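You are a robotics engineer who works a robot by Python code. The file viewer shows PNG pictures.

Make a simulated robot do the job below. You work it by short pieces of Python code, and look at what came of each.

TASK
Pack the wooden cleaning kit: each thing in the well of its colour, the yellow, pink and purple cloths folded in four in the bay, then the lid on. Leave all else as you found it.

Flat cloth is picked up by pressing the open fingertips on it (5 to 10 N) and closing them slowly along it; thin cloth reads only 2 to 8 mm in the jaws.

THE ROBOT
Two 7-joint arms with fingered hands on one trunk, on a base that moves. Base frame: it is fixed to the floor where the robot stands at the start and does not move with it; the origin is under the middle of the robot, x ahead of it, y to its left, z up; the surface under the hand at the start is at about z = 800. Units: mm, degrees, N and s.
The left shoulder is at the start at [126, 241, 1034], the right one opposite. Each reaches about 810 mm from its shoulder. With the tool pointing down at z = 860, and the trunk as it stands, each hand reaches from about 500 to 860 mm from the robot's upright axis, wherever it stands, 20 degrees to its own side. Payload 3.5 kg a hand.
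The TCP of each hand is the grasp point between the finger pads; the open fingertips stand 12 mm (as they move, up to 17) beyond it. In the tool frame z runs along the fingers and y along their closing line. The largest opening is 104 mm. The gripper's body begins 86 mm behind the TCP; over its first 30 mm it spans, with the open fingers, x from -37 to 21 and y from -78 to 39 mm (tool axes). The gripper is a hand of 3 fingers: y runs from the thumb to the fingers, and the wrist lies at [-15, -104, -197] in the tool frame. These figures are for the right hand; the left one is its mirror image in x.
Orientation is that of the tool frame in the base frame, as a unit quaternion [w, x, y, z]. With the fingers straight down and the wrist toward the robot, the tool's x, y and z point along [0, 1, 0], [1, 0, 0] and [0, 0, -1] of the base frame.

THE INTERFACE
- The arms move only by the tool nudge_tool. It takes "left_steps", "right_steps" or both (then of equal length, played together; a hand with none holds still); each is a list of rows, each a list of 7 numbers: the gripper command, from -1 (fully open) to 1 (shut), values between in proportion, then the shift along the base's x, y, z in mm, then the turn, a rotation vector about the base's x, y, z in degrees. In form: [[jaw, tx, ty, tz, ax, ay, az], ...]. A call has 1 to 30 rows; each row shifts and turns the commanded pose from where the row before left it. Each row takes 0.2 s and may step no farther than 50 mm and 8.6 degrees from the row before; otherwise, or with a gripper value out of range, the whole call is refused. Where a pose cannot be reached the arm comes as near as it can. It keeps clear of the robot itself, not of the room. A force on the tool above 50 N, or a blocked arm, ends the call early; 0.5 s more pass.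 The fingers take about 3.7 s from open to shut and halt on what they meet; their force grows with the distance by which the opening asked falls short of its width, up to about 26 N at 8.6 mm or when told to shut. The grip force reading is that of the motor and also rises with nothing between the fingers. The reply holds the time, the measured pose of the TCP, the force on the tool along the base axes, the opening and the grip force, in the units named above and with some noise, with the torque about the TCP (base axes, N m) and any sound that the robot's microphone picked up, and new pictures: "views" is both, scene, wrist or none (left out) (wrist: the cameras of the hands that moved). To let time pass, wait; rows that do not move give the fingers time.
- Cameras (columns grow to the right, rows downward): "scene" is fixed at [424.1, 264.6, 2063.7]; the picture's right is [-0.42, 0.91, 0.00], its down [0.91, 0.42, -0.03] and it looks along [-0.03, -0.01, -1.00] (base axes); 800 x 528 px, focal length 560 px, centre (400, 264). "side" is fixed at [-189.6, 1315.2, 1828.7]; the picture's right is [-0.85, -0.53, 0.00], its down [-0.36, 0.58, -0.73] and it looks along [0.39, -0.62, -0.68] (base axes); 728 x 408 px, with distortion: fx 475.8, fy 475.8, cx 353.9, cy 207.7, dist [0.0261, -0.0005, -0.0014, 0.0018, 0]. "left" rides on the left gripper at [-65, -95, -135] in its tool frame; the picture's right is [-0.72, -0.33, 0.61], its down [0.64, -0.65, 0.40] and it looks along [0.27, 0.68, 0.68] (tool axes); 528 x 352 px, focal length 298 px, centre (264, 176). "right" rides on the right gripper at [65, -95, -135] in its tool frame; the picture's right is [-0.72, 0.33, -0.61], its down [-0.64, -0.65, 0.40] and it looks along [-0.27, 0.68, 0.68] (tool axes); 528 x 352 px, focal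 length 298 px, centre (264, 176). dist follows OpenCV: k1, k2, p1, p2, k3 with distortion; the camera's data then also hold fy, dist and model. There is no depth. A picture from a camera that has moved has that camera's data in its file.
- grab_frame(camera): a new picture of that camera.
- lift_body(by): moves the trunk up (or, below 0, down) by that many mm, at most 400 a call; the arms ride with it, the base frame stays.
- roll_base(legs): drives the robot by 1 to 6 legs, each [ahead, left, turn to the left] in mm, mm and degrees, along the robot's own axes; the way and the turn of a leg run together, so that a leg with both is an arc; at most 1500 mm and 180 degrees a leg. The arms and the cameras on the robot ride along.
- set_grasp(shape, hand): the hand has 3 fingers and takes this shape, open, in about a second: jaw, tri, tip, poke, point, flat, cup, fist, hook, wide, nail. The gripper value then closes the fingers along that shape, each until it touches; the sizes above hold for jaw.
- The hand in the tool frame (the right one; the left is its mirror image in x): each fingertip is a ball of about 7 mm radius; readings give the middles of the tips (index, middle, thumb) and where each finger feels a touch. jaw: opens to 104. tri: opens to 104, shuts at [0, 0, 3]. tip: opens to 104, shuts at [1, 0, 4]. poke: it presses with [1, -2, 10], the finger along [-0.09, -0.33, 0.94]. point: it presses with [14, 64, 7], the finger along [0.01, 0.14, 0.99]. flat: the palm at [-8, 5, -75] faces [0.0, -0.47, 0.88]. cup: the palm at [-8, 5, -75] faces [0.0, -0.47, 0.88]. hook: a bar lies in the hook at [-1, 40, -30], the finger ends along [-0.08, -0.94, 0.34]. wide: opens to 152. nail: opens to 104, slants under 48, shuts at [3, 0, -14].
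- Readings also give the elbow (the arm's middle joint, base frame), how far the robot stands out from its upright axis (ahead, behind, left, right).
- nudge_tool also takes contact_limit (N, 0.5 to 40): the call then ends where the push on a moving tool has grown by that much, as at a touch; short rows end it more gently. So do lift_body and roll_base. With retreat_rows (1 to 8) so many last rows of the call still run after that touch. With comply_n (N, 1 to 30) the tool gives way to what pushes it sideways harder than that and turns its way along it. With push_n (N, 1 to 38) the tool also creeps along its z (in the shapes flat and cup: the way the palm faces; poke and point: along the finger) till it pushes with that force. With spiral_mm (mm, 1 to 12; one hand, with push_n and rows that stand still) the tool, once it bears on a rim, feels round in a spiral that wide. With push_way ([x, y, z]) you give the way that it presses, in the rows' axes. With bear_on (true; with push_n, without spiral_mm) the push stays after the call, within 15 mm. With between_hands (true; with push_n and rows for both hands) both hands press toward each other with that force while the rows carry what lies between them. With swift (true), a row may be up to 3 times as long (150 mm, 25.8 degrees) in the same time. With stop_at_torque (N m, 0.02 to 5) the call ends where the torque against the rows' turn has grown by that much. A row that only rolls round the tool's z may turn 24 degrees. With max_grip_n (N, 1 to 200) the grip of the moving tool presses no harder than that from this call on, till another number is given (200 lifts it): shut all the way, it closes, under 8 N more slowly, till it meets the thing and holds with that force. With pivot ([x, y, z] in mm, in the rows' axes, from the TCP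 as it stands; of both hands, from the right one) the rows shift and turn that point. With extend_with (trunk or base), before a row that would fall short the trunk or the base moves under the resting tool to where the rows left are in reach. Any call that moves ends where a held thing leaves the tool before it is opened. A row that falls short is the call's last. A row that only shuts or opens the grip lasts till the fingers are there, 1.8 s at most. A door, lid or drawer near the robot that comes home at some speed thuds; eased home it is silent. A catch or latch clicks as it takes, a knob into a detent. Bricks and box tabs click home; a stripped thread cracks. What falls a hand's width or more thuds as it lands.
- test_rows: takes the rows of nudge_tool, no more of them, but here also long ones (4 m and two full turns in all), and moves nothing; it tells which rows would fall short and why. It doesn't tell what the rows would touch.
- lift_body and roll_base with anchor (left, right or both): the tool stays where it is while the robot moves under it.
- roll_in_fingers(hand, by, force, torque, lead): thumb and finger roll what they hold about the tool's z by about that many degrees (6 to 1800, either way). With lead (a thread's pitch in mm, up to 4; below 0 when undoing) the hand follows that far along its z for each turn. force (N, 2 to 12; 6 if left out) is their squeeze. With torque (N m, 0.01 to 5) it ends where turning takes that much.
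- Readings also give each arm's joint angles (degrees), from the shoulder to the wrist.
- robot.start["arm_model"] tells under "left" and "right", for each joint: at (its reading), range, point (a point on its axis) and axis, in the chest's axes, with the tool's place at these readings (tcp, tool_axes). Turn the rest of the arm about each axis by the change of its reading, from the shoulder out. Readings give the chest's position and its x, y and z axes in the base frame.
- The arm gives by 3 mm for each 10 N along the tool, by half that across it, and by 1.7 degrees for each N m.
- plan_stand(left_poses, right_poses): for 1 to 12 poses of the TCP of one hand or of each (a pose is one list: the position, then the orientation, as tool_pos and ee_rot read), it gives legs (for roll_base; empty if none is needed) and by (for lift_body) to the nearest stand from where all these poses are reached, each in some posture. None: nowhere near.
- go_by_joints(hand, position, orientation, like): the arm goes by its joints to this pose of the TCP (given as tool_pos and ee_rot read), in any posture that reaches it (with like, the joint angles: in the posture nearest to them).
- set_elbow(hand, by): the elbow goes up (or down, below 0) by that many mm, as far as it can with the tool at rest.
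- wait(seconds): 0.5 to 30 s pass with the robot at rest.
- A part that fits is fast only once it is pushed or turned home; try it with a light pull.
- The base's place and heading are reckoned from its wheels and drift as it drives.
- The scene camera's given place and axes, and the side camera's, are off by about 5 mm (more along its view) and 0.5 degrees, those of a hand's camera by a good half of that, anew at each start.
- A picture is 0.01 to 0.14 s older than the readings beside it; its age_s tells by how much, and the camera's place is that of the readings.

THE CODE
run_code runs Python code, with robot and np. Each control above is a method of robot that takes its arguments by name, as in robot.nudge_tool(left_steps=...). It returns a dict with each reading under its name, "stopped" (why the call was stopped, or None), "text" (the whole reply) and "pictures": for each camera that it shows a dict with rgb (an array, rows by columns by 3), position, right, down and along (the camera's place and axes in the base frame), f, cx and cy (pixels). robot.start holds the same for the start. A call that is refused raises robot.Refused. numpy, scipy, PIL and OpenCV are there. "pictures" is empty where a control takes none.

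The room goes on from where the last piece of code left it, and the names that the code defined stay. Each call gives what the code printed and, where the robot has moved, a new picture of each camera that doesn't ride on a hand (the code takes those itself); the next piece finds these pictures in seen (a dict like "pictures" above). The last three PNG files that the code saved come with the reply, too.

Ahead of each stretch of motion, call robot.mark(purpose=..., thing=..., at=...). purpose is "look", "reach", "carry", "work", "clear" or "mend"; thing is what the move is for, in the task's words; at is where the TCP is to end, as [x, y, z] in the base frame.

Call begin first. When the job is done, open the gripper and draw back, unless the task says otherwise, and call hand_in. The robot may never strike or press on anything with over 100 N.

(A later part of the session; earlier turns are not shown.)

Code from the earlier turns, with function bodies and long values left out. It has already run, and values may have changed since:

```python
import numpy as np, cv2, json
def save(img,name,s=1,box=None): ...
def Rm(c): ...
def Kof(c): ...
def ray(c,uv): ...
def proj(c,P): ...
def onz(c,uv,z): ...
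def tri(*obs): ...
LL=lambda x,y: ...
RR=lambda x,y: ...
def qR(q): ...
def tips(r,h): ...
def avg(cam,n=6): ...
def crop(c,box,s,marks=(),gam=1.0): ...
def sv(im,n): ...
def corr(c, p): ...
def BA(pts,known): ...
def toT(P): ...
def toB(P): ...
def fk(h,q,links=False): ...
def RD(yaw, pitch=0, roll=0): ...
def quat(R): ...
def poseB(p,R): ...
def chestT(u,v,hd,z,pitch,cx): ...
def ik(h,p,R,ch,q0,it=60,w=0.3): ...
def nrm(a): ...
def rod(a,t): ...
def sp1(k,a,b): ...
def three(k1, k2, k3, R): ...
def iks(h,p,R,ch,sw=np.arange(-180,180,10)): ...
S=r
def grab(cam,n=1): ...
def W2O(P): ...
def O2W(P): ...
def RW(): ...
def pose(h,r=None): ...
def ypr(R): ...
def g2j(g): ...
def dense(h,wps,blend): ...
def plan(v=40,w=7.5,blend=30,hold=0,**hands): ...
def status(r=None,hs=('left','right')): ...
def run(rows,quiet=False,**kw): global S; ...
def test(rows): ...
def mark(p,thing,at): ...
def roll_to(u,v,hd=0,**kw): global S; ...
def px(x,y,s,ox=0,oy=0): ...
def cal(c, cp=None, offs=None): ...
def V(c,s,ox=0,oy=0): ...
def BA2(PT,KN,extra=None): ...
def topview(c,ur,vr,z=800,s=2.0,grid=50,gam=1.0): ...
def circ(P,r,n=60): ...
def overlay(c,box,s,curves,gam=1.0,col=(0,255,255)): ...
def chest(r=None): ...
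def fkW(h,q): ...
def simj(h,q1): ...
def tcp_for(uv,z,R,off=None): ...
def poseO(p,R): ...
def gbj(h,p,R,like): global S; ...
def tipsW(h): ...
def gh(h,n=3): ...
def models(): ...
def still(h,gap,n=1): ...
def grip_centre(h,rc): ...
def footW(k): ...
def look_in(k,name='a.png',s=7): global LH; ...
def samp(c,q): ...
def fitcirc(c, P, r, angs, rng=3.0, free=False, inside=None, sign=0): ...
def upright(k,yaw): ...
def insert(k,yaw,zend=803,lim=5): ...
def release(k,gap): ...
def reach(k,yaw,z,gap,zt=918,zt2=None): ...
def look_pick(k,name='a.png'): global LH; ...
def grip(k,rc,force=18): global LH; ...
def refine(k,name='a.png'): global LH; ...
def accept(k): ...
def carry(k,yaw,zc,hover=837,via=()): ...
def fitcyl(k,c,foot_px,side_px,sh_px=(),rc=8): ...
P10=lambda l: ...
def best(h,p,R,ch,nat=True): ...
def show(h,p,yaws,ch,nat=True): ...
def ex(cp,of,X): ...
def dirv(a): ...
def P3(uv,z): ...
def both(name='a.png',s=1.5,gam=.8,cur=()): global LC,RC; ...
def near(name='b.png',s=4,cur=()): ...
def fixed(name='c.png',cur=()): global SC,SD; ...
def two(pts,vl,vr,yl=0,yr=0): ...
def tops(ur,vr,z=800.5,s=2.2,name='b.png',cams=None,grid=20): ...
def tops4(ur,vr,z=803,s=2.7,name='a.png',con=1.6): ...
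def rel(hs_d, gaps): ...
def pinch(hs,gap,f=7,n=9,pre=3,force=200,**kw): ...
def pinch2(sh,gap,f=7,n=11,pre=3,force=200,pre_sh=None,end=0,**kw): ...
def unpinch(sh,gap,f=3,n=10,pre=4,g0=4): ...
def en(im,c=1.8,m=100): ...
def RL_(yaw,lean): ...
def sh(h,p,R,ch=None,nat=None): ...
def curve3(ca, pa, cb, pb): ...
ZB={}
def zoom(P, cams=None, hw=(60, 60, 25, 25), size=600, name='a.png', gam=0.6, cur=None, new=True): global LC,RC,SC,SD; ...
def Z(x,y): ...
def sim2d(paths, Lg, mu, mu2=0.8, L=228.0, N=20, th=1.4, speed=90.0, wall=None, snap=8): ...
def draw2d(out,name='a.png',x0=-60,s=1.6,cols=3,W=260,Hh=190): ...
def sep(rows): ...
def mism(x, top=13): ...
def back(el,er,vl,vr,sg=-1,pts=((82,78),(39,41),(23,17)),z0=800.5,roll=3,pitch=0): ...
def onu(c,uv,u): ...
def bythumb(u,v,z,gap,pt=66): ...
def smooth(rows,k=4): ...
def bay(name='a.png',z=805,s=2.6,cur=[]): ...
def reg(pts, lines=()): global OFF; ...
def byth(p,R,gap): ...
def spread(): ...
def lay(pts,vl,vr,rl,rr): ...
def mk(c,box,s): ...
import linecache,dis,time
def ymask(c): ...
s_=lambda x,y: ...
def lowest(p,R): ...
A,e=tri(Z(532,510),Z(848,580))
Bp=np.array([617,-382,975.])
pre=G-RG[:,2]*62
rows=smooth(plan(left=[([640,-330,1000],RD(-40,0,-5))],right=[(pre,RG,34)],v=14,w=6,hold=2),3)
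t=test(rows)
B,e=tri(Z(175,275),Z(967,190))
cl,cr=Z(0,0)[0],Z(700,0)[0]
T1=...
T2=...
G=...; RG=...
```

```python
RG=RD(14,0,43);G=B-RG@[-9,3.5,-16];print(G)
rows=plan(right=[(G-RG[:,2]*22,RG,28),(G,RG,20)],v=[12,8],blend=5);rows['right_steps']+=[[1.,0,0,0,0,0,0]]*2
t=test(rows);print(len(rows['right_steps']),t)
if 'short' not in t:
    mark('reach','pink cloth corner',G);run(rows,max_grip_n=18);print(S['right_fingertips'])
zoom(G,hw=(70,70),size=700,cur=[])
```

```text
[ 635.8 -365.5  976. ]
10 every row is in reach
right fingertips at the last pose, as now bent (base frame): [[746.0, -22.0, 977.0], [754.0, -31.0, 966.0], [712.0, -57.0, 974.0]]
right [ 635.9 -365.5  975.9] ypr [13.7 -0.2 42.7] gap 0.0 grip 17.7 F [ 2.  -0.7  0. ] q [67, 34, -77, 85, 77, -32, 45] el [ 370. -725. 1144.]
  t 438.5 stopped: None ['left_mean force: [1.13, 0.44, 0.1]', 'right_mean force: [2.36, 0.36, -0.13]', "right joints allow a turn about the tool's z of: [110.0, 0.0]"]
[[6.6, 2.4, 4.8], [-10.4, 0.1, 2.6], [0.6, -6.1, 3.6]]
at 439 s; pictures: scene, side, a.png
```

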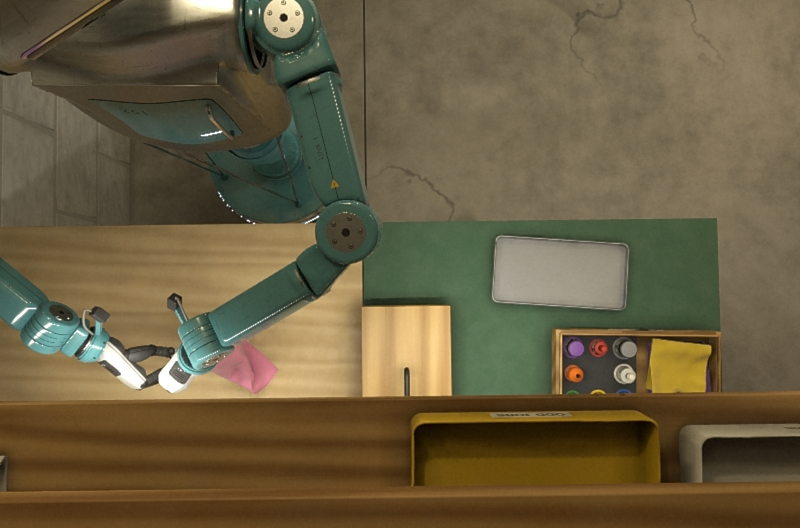

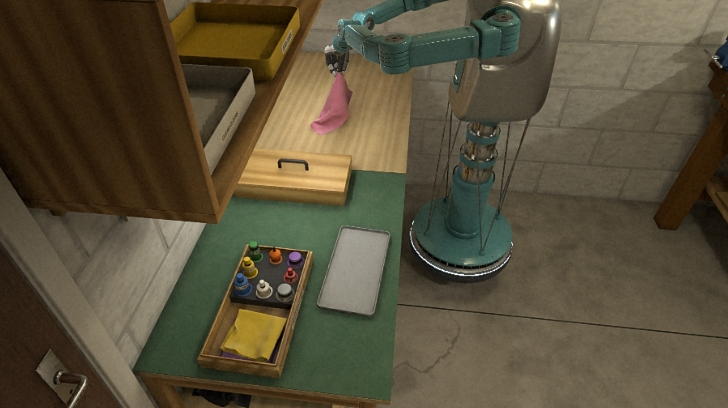

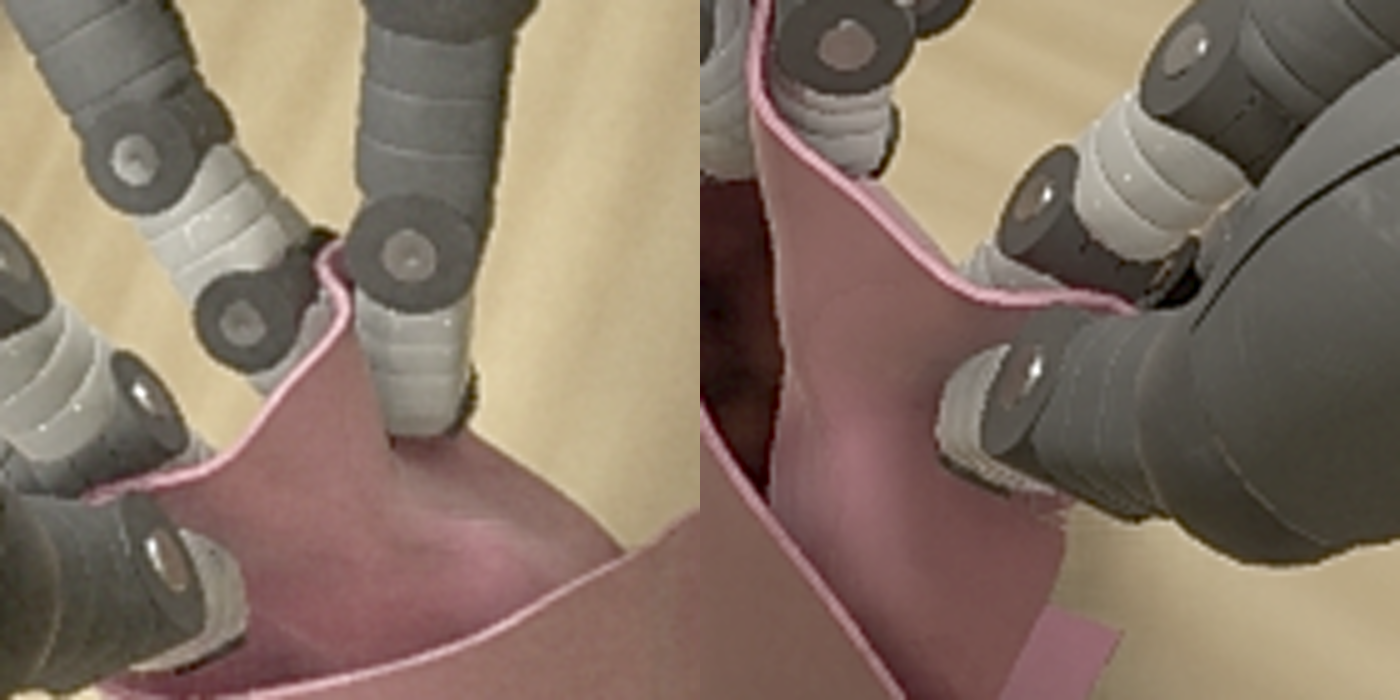

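```python
pL,RL=pose('left');pR,RR=pose('right')
rows=plan(left=[(pL-RL[:,1]*10+[0,0,3],RL,24),(pL-RL[:,1]*16+[0,10,32],RL,30),([590,-250,1020],RD(-28,0,-35),36),([560,-255,940],RD(-12,0,-72),38)],
          right=[(pR+[0,-1,0],RR),(pR+[0,-8,0],RR),([605,-420,1040],RD(8,0,36)),([580,-430,1140],RD(0,0,26))],v=[2.5,11,22,20],w=6.5,blend=8,hold=2)
t=test(rows);print(len(rows['left_steps']),t)
if 'short' not in t:
    mark('carry','pink cloth',[580,-430,1140]);run(rows)
time.sleep(1.2)
zoom([600,-390,960],hw=(150,150,60,55),size=600,cur=[])
```

```text
22 every row is in reach
left fingertips at the last pose, as now bent (base frame): [[617.0, 17.0, 944.0], [615.0, 22.0, 929.0], [608.0, 17.0, 938.0]]
right fingertips at the last pose, as now bent (base frame): [[710.0, -117.0, 1140.0], [715.0, -134.0, 1132.0], [704.0, -126.0, 1137.0]]
left [ 559.9 -254.8  939.6] ypr [-12.1   0.3 -71.9] gap 36.4 grip 0.0 F [ 1.8 -1.   3.2] q [37, 42, -56, 86, 135, -28, -12] el [ 265.   88. 1066.]
right [ 579.6 -429.4 1140.4] ypr [ 0.2  0.  26.1] gap 0.0 grip 17.7 F [ 1.6 -0.4  0.3] q [89, 46, -72, 117, 63, -70, 81] el [ 361. -776. 1244.]
  t 443.0 stopped: None ['left_mean force: [2.05, -0.18, 3.25]', 'right_mean force: [1.64, 0.42, 0.3]', "left joints allow a turn about the tool's z of: [60.0, -140.0]", "right joints allow a turn about the tool's z of: [150.0, -210.0]"]
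at 445 s; pictures: scene, side, a.png
```

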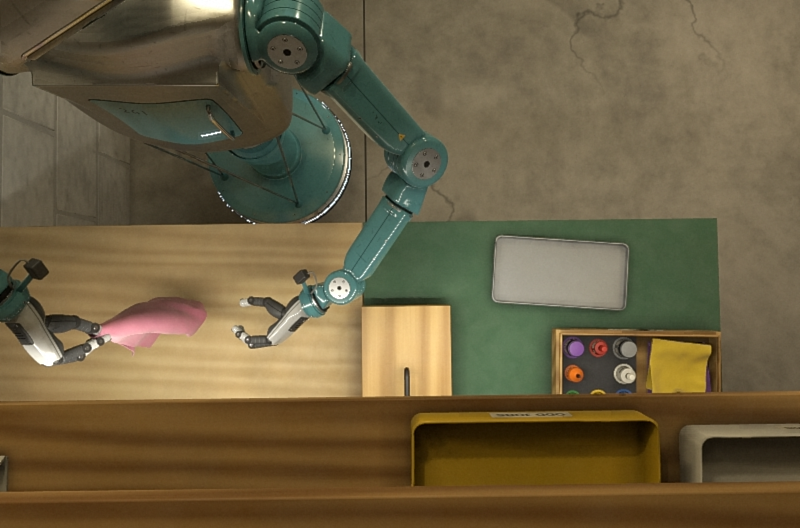

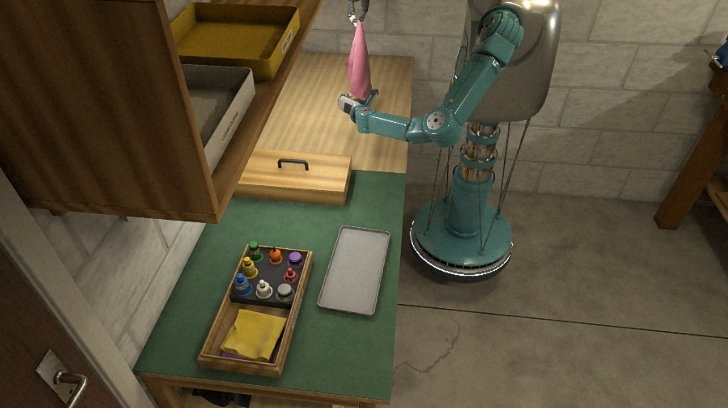

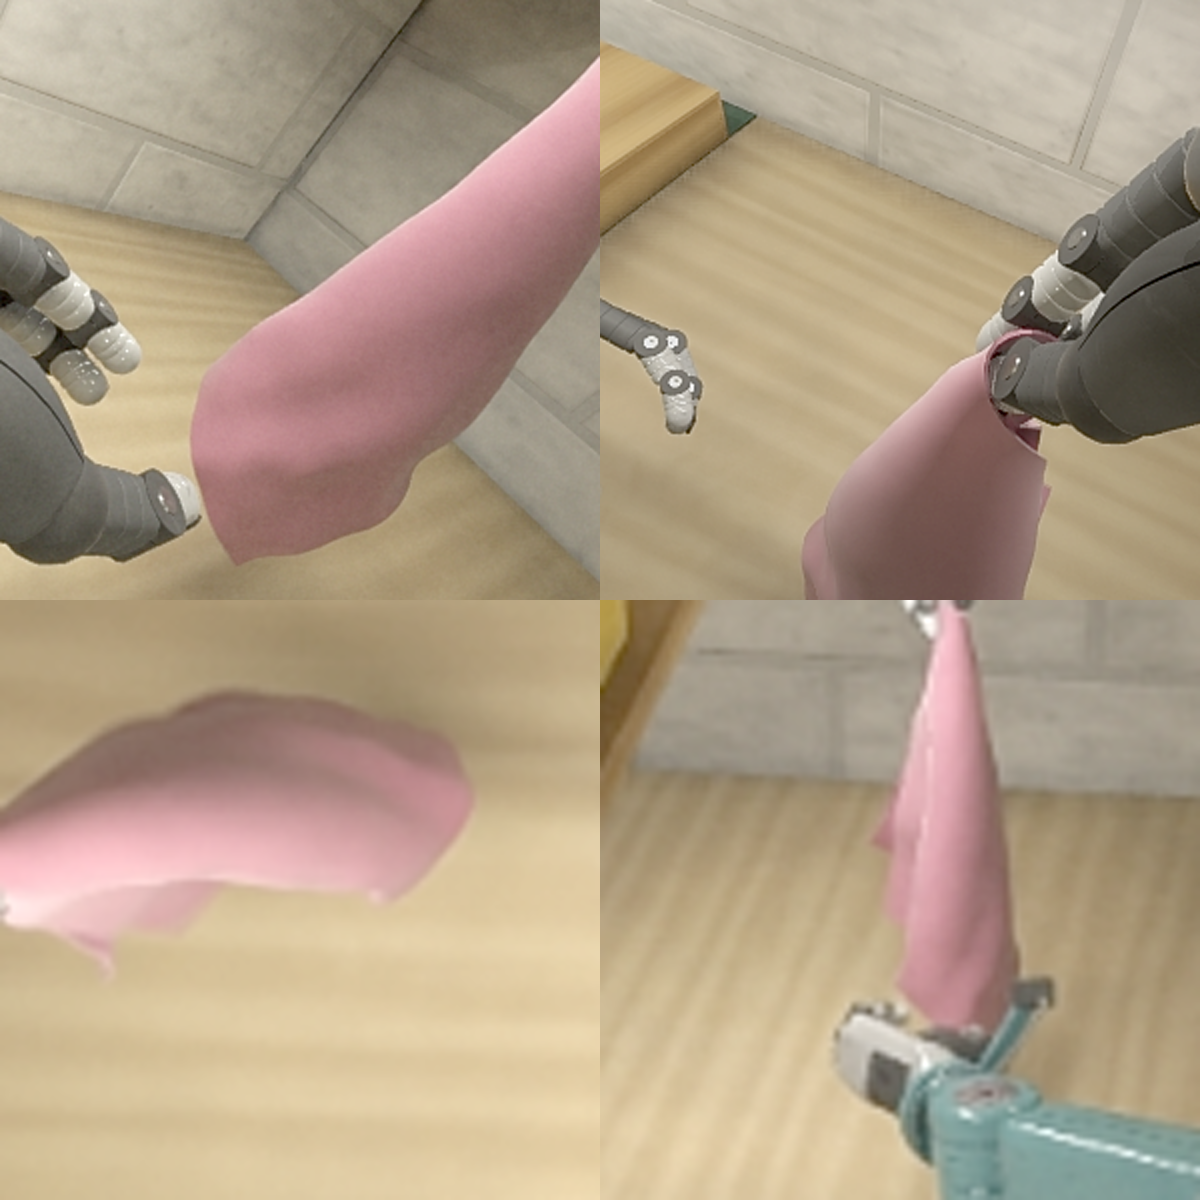

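```python
RC=gh('right',3);SC=grab('scene',3);SD=grab('side',3)
a=crop(RC,(150,190,310,352),5,gam=.6);b=crop(SC,(90,285,215,365),6,gam=.7)
b=np.vstack([b,np.zeros((810-b.shape[0],b.shape[1],3),np.uint8)])
sv(np.hstack([a,b]),'a.png');sv(crop(SD,(325,10,395,110),9,gam=.7),'b.png')
for i in range(4):
    c=grab('scene');h=cv2.cvtColor(c['rgb'],cv2.COLOR_RGB2HSV);m=((h[...,0]>160)|(h[...,0]<4))&(h[...,1]>60);ys,xs=np.nonzero(m[280:370,90:230]);print(xs.mean().round(1),ys.mean().round(1));time.sleep(.2)
```

```text
64.3 44.0
64.6 43.8
64.3 44.0
64.5 43.8
at 447 s; pictures: a.png, b.png
```

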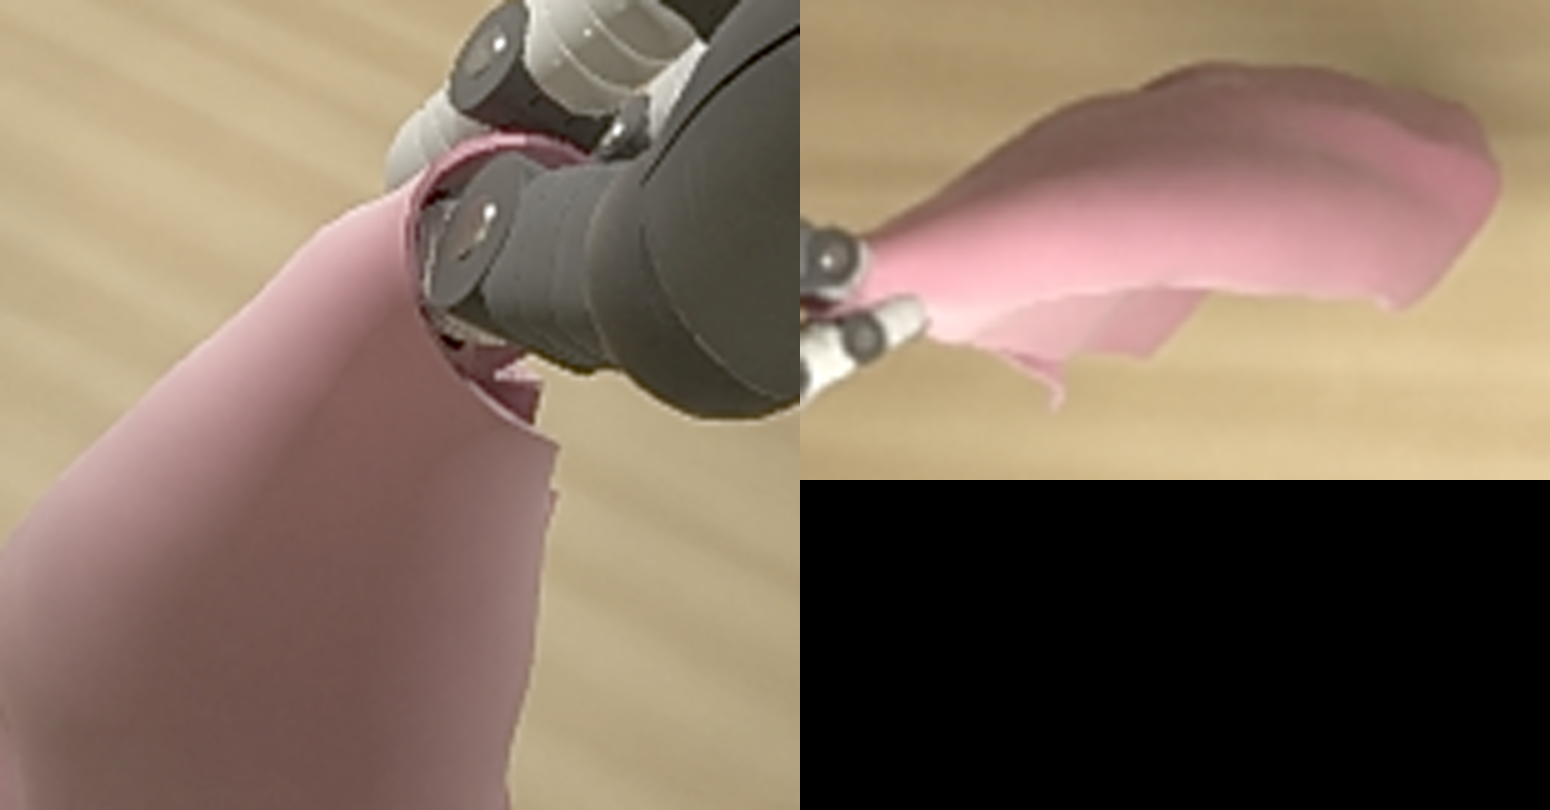

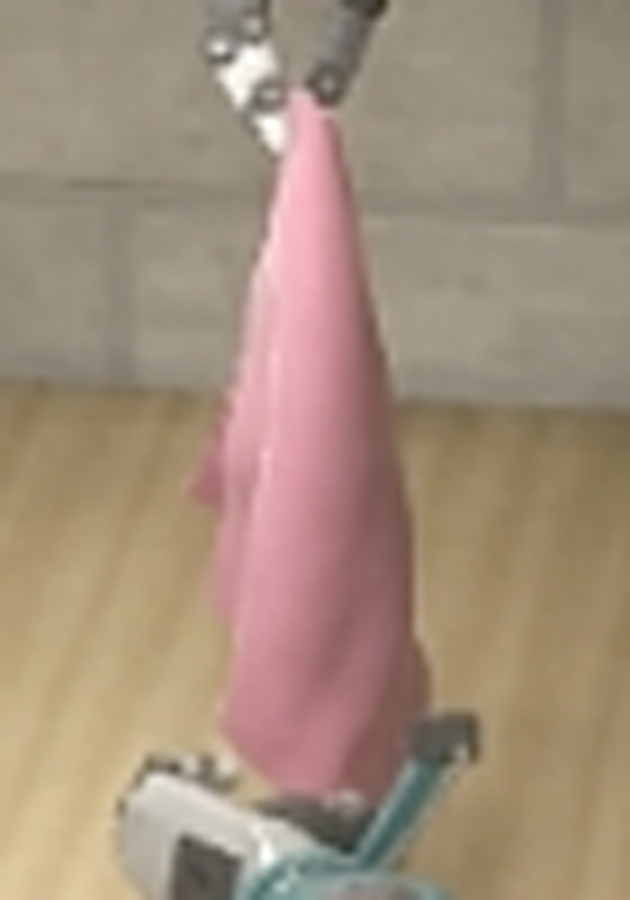

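```python
r=V(cal(RC),5,150,190);sc=lambda x,y:(cal(SC),px(x-800,y,6,90,285));sd=V(cal(SD),9,325,10)
for nm,a in(('r1',r(557,445)),('r2',r(541,383)),('r3',r(557,492))):
    for n2,b in(('s1',sc(1055,408)),('s2',sc(1152,357)),('s3',sc(1062,362))):
        P,e=tri(a,b);print(nm,n2,P.round(),np.round(e).ravel(),'side px',((proj(cal(SD),P)-[325,10])*9).round())
print(tri(sc(1055,408),sd(192,490)),tri(sc(1152,357),sd(225,622)),tri(sc(1397,310),sd(218,728)))
```

```text
r1 s1 [ 628. -454.  986.] [-2.  1. -1.  1.] side px [186. 458.]
r1 s2 [ 625. -445.  967.] [-15.   7.  -8.   7.] side px [191. 511.]
r1 s3 [ 616. -449. 1002.] [-8.  4. -4.  3.] side px [212. 430.]
r2 s1 [ 626. -444. 1009.] [-4.  2. -2.  2.] side px [186. 417.]
r2 s2 [ 623. -434.  992.] [-17.   8.  -8.   7.] side px [192. 466.]
r2 s3 [ 614. -440. 1024.] [-9.  5. -4.  4.] side px [213. 391.]
r3 s1 [ 628. -460.  969.] [-0.  0. -0.  0.] side px [187. 489.]
r3 s2 [ 626. -452.  946.] [-13.   7.  -7.   6.] side px [191. 547.]
r3 s3 [ 616. -455.  985.] [-6.  3. -3.  2.] side px [213. 461.]
(array([ 627.2, -460. ,  968.6]), [array([-0. , -0.4]), array([-0.2, -0. ])]) (array([ 614.9, -455.2,  910. ]), [array([-0.1, -1.6]), array([-0.8, -0.1])]) (array([ 603.9, -373.8,  903.6]), [array([0., 0.]), array([0., 0.])])
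at 447 s; pictures: none, as the robot has not moved
```

```python
for p,R in (([540,-440,1140],RD(-60,0,-35)),([530,-440,1140],RD(-80,0,-25)),([560,-450,1140],RD(-40,0,-35))):
    rows=plan(right=[(p,R)],v=20,w=7);print(test(rows)[:200]);print('wrist',(p+R@[-15,-104,-197]).round(),'cam',(p+R@[65,-95,-135]).round())
    sh('right',p,R,nat=True)
```

```text
every row is in reach
right fingertips at the last pose, as now bent (base frame): [[684.0, -151.0, 1133.0], [673.0, -160.0, 1144.0], [674.0, -151.0, 1137.0]]
wrist [ 575. -300. 1310.] cam [ 606. -292. 1213.]
   right [540, -440, 1140] [-60.  -0. -35.] None
every row is in reach
right fingertips at the last pose, as now bent (base frame): [[676.0, -156.0, 1134.0], [661.0, -163.0, 1142.0], [666.0, -153.0, 1137.0]]
wrist [ 581. -325. 1325.] cam [ 628. -326. 1235.]
   right [530, -440, 1140] [-80.  -0. -25.] None
every row is in reach
right fingertips at the last pose, as now bent (base frame): [[706.0, -150.0, 1133.0], [698.0, -162.0, 1144.0], [696.0, -153.0, 1137.0]]
wrist [ 545. -306. 1310.] cam [ 571. -289. 1213.]
   right [560, -450, 1140] [-40.  -0. -35.] None
at 447 s; pictures: scene, side
```

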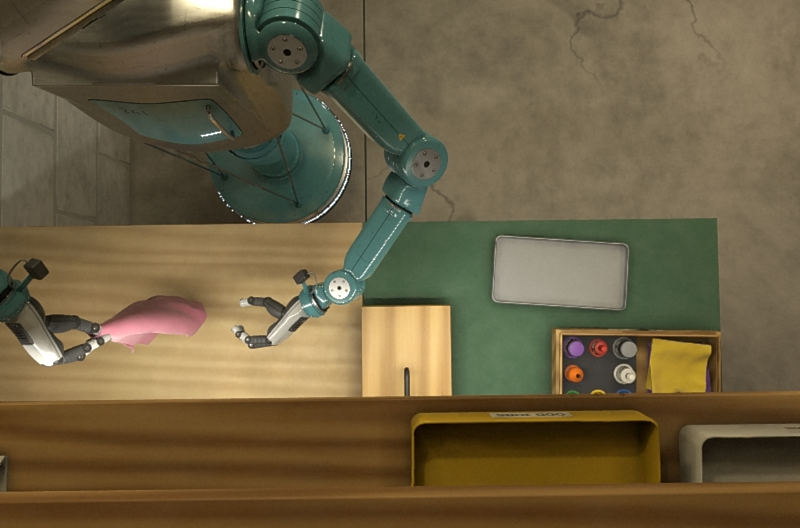

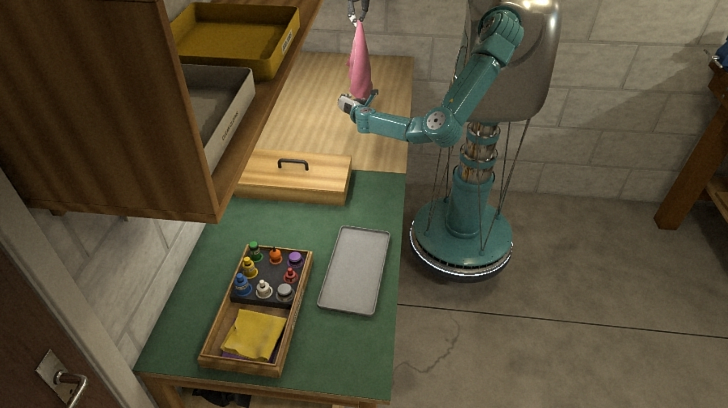

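```python
rows=smooth(plan(right=[([560,-455,1142],RD(-45,0,-28))],v=20,w=7.5,hold=1),3)
t=test(rows);print(len(rows['right_steps']),t)
if 'short' not in t:
    mark('work','pink cloth',[560,-455,1142]);run(rows)
time.sleep(1.5)
zoom([560,-440,960],hw=(150,150,60,55),size=600,cur=[])
```

```text
14 every row is in reach
right fingertips at the last pose, as now bent (base frame): [[709.0, -153.0, 1135.0], [700.0, -167.0, 1145.0], [698.0, -156.0, 1139.0]]
right [ 560.7 -455.  1142.5] ypr [-45.   -0.  -27.8] gap 0.0 grip 18.1 F [-1.4  1.  -0.3] q [118, 3, -111, 77, 90, -114, 100] el [ 412. -568. 1370.]
  t 450.1 stopped: None ["right joints allow a turn about the tool's z of: [30.0, -160.0]"]
at 452 s; pictures: scene, side, a.png
```

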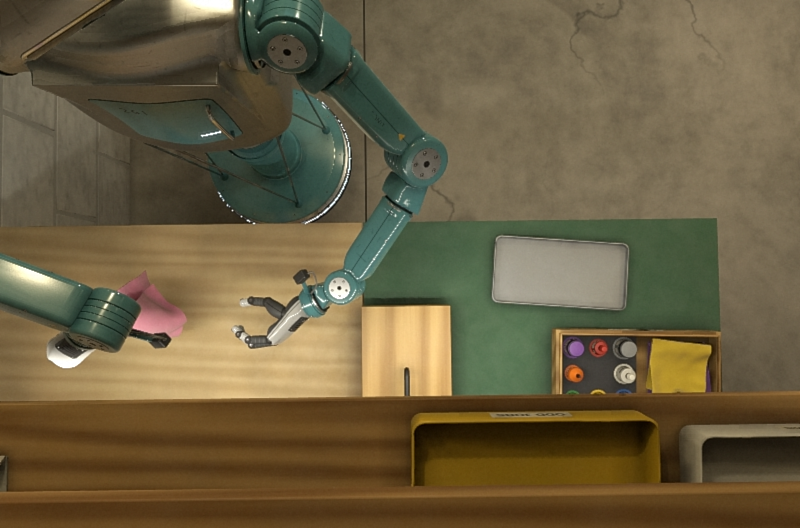

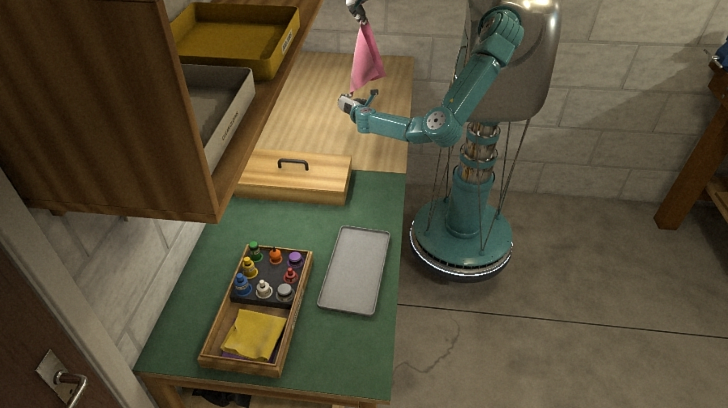

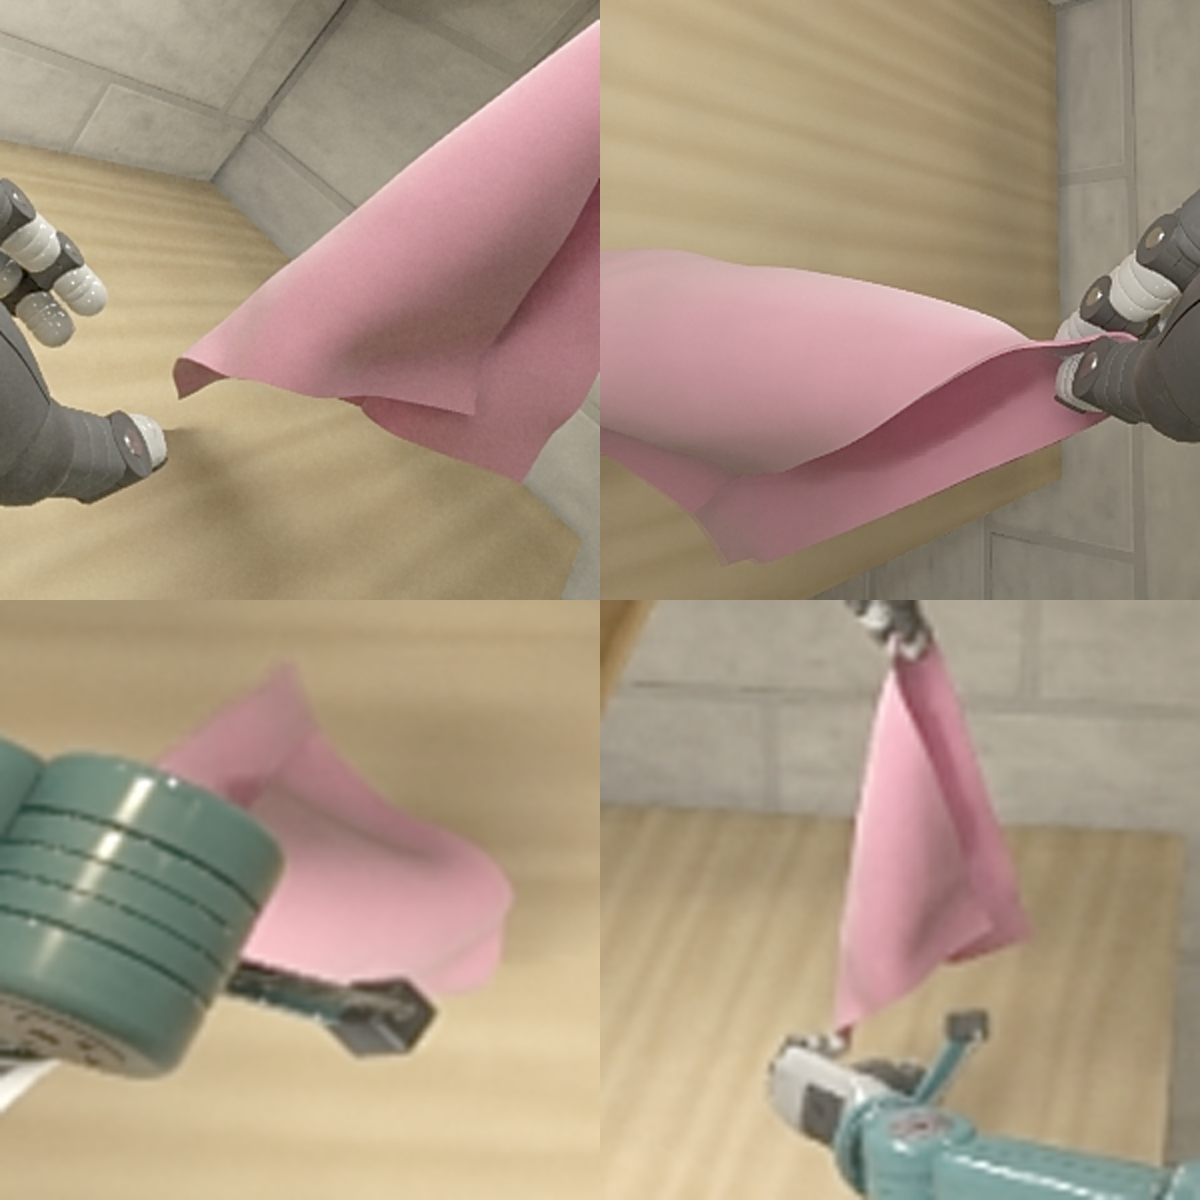

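```python
A,e=tri(Z(475,415),Z(990,928));print('A',A,e)
D_,e=tri(Z(522,485),Z(1030,938),Z(287,660));print('D',D_,e)
print('C',tri(Z(179,400),Z(842,1045)))
print('A in r',(proj(cal(RC),A)-ZB[1][2:4])*ZB[1][1]+[600,0],'sc',(proj(cal(SC),A)-ZB[2][2:4])*ZB[2][1]+[0,600])
LC,RC=gh('left',3),gh('right',3)
a=crop(LC,(380,60,528,260),5,[proj(cal(LC),A)],gam=.7);b=crop(RC,(0,200,200,352),5,[proj(cal(RC),A),proj(cal(RC),D_)],gam=.7);b=np.vstack([b,np.zeros((240,1000,3),np.uint8)])
sv(np.hstack([a,b]),'a.png')
```

```text
A [ 494.7 -401.3  966. ] [array([-0.5, -0.7]), array([0.2, 0. ])]
D [ 466.1 -455.2  938.4] [array([-5.7,  0.9]), array([ 1. , -1.3]), array([0.9, 0.9])]
C (array([ 604. , -452.5,  831.7]), [array([ 2.6, -4.3]), array([0.5, 1.6])])
A in r [575.6 560. ] sc [396.7 734.1]
at 454 s; pictures: a.png
```

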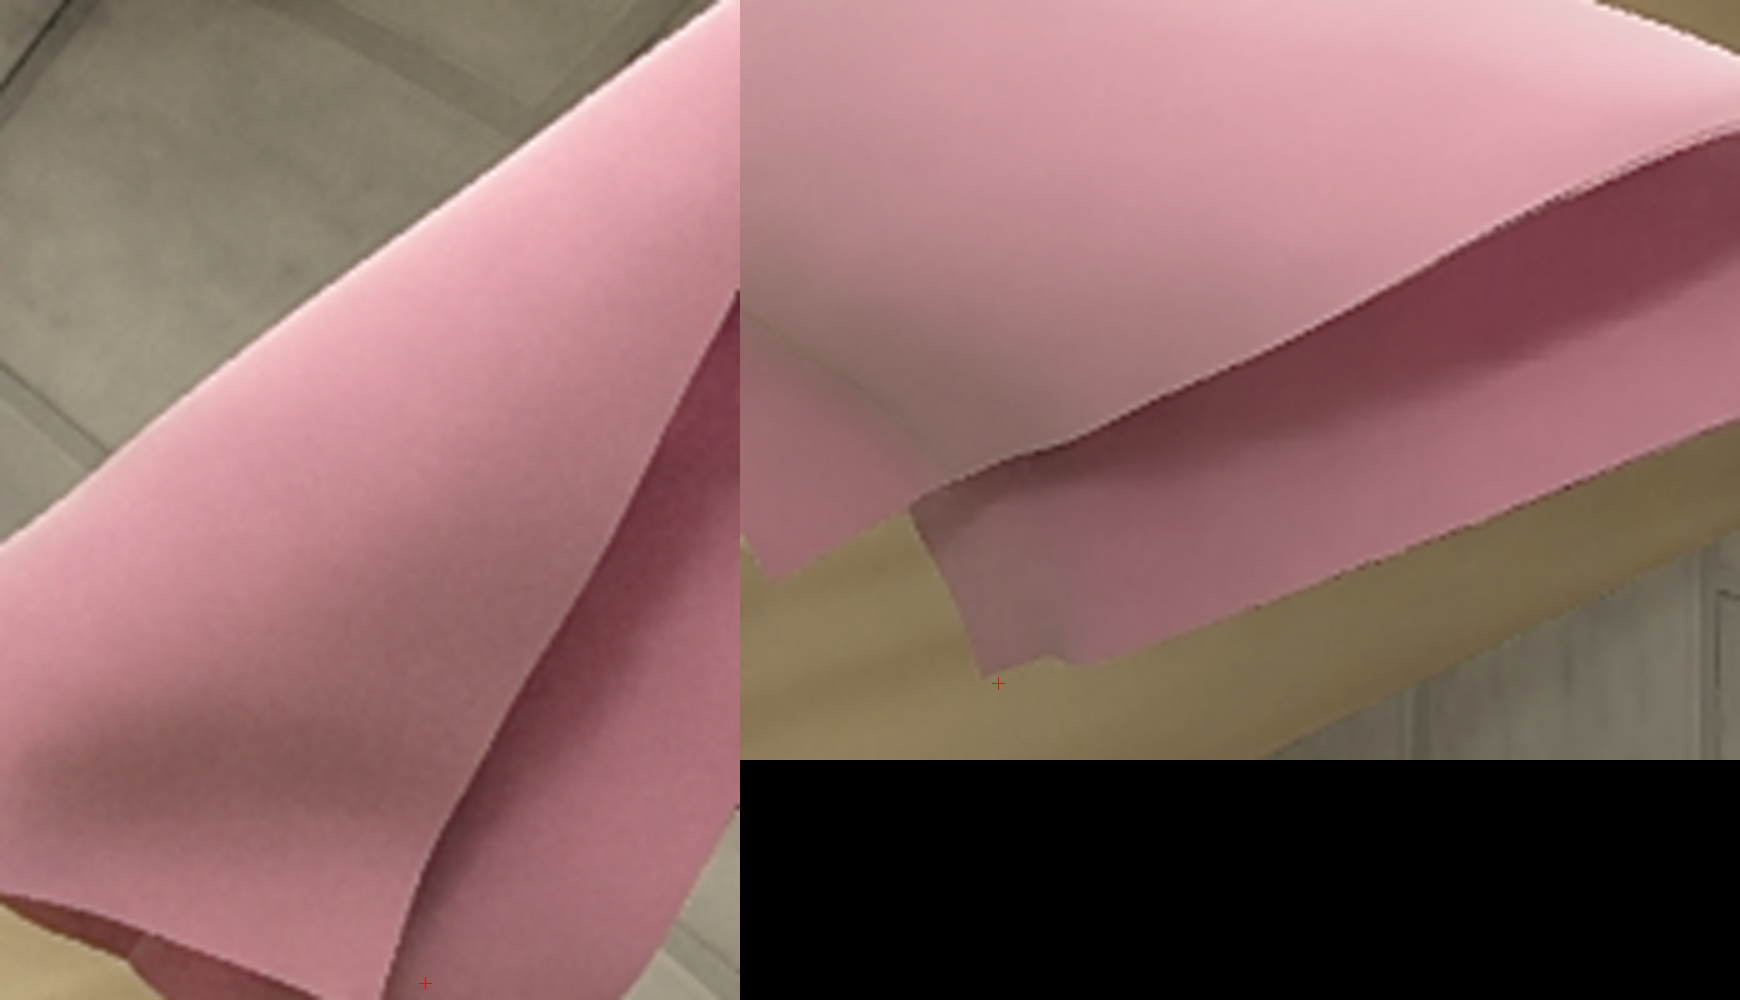

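```python
time.sleep(1.5)
LC,RC,SD,SC=gh('left',2),gh('right',2),grab('side',3),grab('scene',3)
a=crop(LC,(370,140,528,310),4,gam=.7);b=crop(RC,(0,180,160,350),4,gam=.7);c=crop(SD,(345,50,395,100),13.6,gam=.7)
sv(np.hstack([a,b,c]),'a.png')
```

```text
at 454 s; pictures: a.png
```

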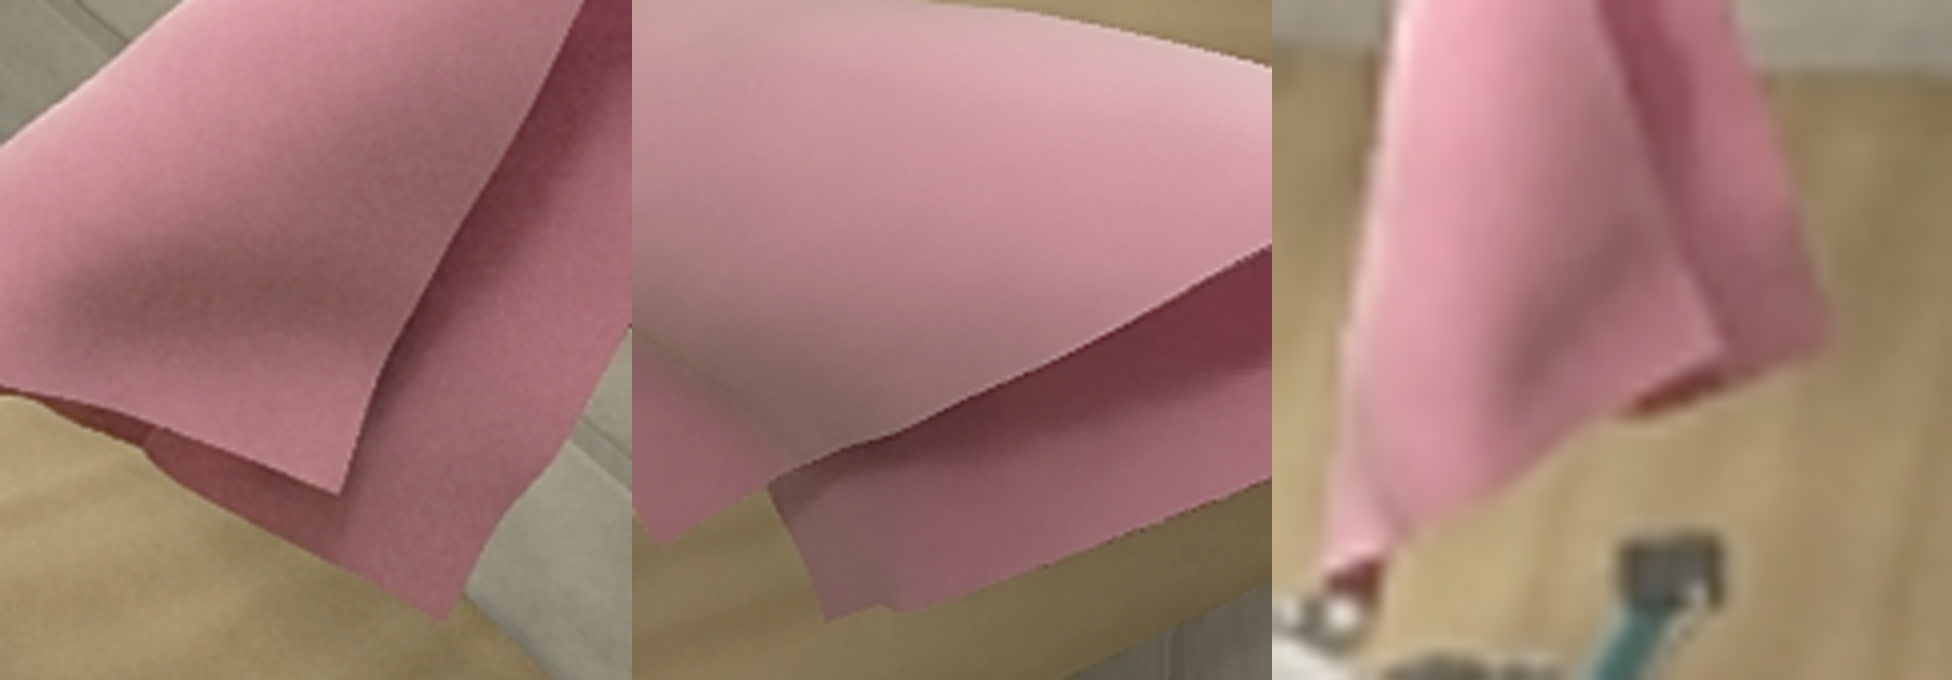

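```python
l=V(cal(LC),4,370,140);r=lambda x,y:(cal(RC),px(x-632,y,4,0,180));sd=lambda x,y:(cal(SD),px(x-1272,y,13.6,345,50))
A,e=tri(l(341,494),r(665,545));print('A',A,e,'side',tri(l(341,494),r(665,545),sd(1722,357)))
D_,e=tri(l(446,624),r(826,623));print('D',D_,e)
print('hem AB',curve3(cal(LC),[l(*q)[1] for q in[(360,430),(385,360),(440,265),(500,165)]],cal(RC),[r(*q)[1] for q in[(665,545),(770,482),(850,445),(900,432),(1050,363),(1270,245)]]))
print('hem AC',curve3(cal(LC),[l(*q)[1] for q in[(290,472),(230,447)]],cal(SD),[sd(*q)[1] for q in[(1722,357),(1660,385),(1590,420),(1500,480)]]))
print('hem DB',curve3(cal(LC),[l(*q)[1] for q in[(470,570),(500,520),(560,445),(620,345)]],cal(RC),[r(*q)[1] for q in[(826,623),(885,606),(910,613),(1050,565),(1270,478)]]))
```

```text
A [ 496.4 -418.3  951.2] [array([-0.9, -0.5]), array([0.2, 1. ])] side (array([ 496.7, -418.1,  950.2]), [array([-2.2, -0.1]), array([-0.6,  0.3]), array([ 0.3, -0.4])])
D [ 466.  -454.3  935.4] [array([-0.9, -0.5]), array([0.2, 0.8])]
hem AB [([502.5, -416.8, 964.3], np.float64(0.01)), ([509.6, -419.8, 977.6], np.float64(0.02)), ([515.1, -407.7, 1000.7], np.float64(0.02)), ([519.8, -395.4, 1022.2], np.float64(0.01))]
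hem AC [([503.7, -406.0, 951.1], np.float64(0.02)), ([514.0, -402.9, 946.8], np.float64(0.03))]
hem DB [([470.9, -455.4, 947.8], np.float64(0.0)), ([475.2, -452.9, 961.0], np.float64(0.01)), ([479.8, -454.4, 980.7], np.float64(0.01)), ([487.8, -470.3, 1001.6], np.float64(0.01))]
at 454 s; pictures: none, as the robot has not moved
```

```python
print([j['range'] for j in robot.start['arm_model']['right']['joints']] if 'joints' in robot.start['arm_model']['right'] else robot.start['arm_model']['right'].keys())
ch=chest()
def bestq(h,p,R,sw=np.arange(-30,150,10)):
    a=iks(h,np.array(p,float),R,ch,sw)
    if not a: return None
    b=max(a,key=lambda x:x[0]);return int(b[0]),int(b[1]),b[2].round().astype(int).tolist(),b[3].round().astype(int).tolist()
for p in([540,-440,1120],[520,-520,1100],[560,-520,1060]):
    for y,ro in((-75,-28),(-100,-28),(-120,-28),(-100,-10),(-125,-10)):
        R=RD(y,0,ro);print(p,y,ro,bestq('right',p,R),(p+R@[-15,-104,-197]).round())
for p in([520,-370,935],[560,-440,900]):
    for y in(30,45,60,75):
        print('L',p,y,bestq('left',p,RD(y,0,-65)))
```

```text
dict_keys(['at', 'range', 'point', 'axis', 'slides', 'tcp', 'tool_axes'])
[540, -440, 1120] -75 -28 (1, 140, [120, -7, -129, 60, 118, -114, 116], [405, -517, 1371]) [ 590. -319. 1301.]
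[540, -440, 1120] -100 -28 None [ 636. -351. 1301.]
[540, -440, 1120] -120 -28 None [ 661. -390. 1301.]
[540, -440, 1120] -100 -10 (7, 140, [124, -2, -128, 69, 126, -107, 150], [400, -543, 1393]) [ 577. -341. 1317.]
[540, -440, 1120] -125 -10 (3, 140, [121, -3, -131, 58, 138, -112, 166], [407, -543, 1376]) [ 616. -366. 1317.]
[520, -520, 1100] -75 -28 (10, 140, [125, 6, -133, 82, 116, -105, 121], [400, -589, 1396]) [ 570. -399. 1281.]
[520, -520, 1100] -100 -28 (4, 140, [122, 6, -136, 70, 129, -111, 133], [409, -592, 1377]) [ 616. -431. 1281.]
[520, -520, 1100] -120 -28 (2, 140, [120, 9, -138, 63, 140, -113, 146], [412, -605, 1368]) [ 641. -470. 1281.]
[520, -520, 1100] -100 -10 (13, 140, [129, 10, -134, 88, 122, -99, 152], [389, -611, 1414]) [ 557. -421. 1297.]
[520, -520, 1100] -125 -10 (10, 140, [126, 10, -136, 78, -45, 102, -14], [397, -613, 1400]) [ 596. -446. 1297.]
[560, -520, 1060] -75 -28 (11, 140, [117, 2, -135, 68, 112, -104, 114], [418, -569, 1353]) [ 610. -399. 1241.]
[560, -520, 1060] -100 -28 (2, 140, [111, 1, -137, 51, 124, -112, 125], [425, -565, 1325]) [ 656. -431. 1241.]
[560, -520, 1060] -120 -28 None [ 681. -470. 1241.]
[560, -520, 1060] -100 -10 (11, 130, [116, 10, -127, 75, 112, -103, 149], [416, -610, 1355]) [ 597. -421. 1257.]
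[560, -520, 1060] -125 -10 (9, 140, [117, 6, -137, 63, 131, -103, 160], [417, -591, 1355]) [ 636. -446. 1257.]
L [520, -370, 935] 30 (31, 20, [8, 14, -49, 113, -32, -46, 119], [161, -48, 964])
L [520, -370, 935] 45 (32, 20, [12, 10, -59, 109, -48, -65, 137], [179, -72, 964])
L [520, -370, 935] 60 (25, 20, [17, 2, -66, 101, 124, 84, -33], [199, -113, 967])
L [520, -370, 935] 75 (16, 20, [21, -7, -69, 89, -59, -99, 156], [217, -162, 979])
L [560, -440, 900] 30 (29, 30, [24, 6, -62, 91, -39, -47, 139], [236, -91, 978])
L [560, -440, 900] 45 (24, 40, [32, 2, -77, 85, 138, 71, -23], [271, -117, 995])
L [560, -440, 900] 60 (15, 50, [40, -8, -88, 74, 145, 91, -9], [298, -167, 1021])
L [560, -440, 900] 75 (2, 50, [42, -20, -89, 55, 150, 100, 0], [292, -230, 1043])
at 454 s; pictures: none, as the robot has not moved
```

```python
RG=RD(55,0,-68)
rows=smooth(plan(left=[([505,-275,950],RD(22,0,-70),32),byth([462,-352,958],RG,30)],right=[([558,-447,1140],RD(-57,0,-28)),([556,-440,1138],RD(-66,0,-28))],v=16,w=6.5,blend=30,hold=1),3)
t=test(rows);print(len(rows['left_steps']),t)
if 'short' not in t:
    mark('reach','pink cloth corner',[530,-378,958]);run(rows)
time.sleep(2)
zoom([510,-383,947],hw=(90,110,45,35),size=600)
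```

```text
15 left hand would fall short: row 13 (row 13: the arm would meet the robot's body; short by 5.0 mm and 3.0 degrees; the last pose is in reach with the trunk moved by 50.0 mm; with extend_with the robot looks for a place from which the rows are in reach)
left fingertips at the last pose, as now bent (base frame): [[581.0, -60.0, 963.0], [575.0, -59.0, 947.0], [570.0, -112.0, 958.0]]
right fingertips at the last pose, as now bent (base frame): [[700.0, -144.0, 1131.0], [686.0, -153.0, 1140.0], [689.0, -142.0, 1134.0]]
at 454 s; pictures: scene, side, a.png
```

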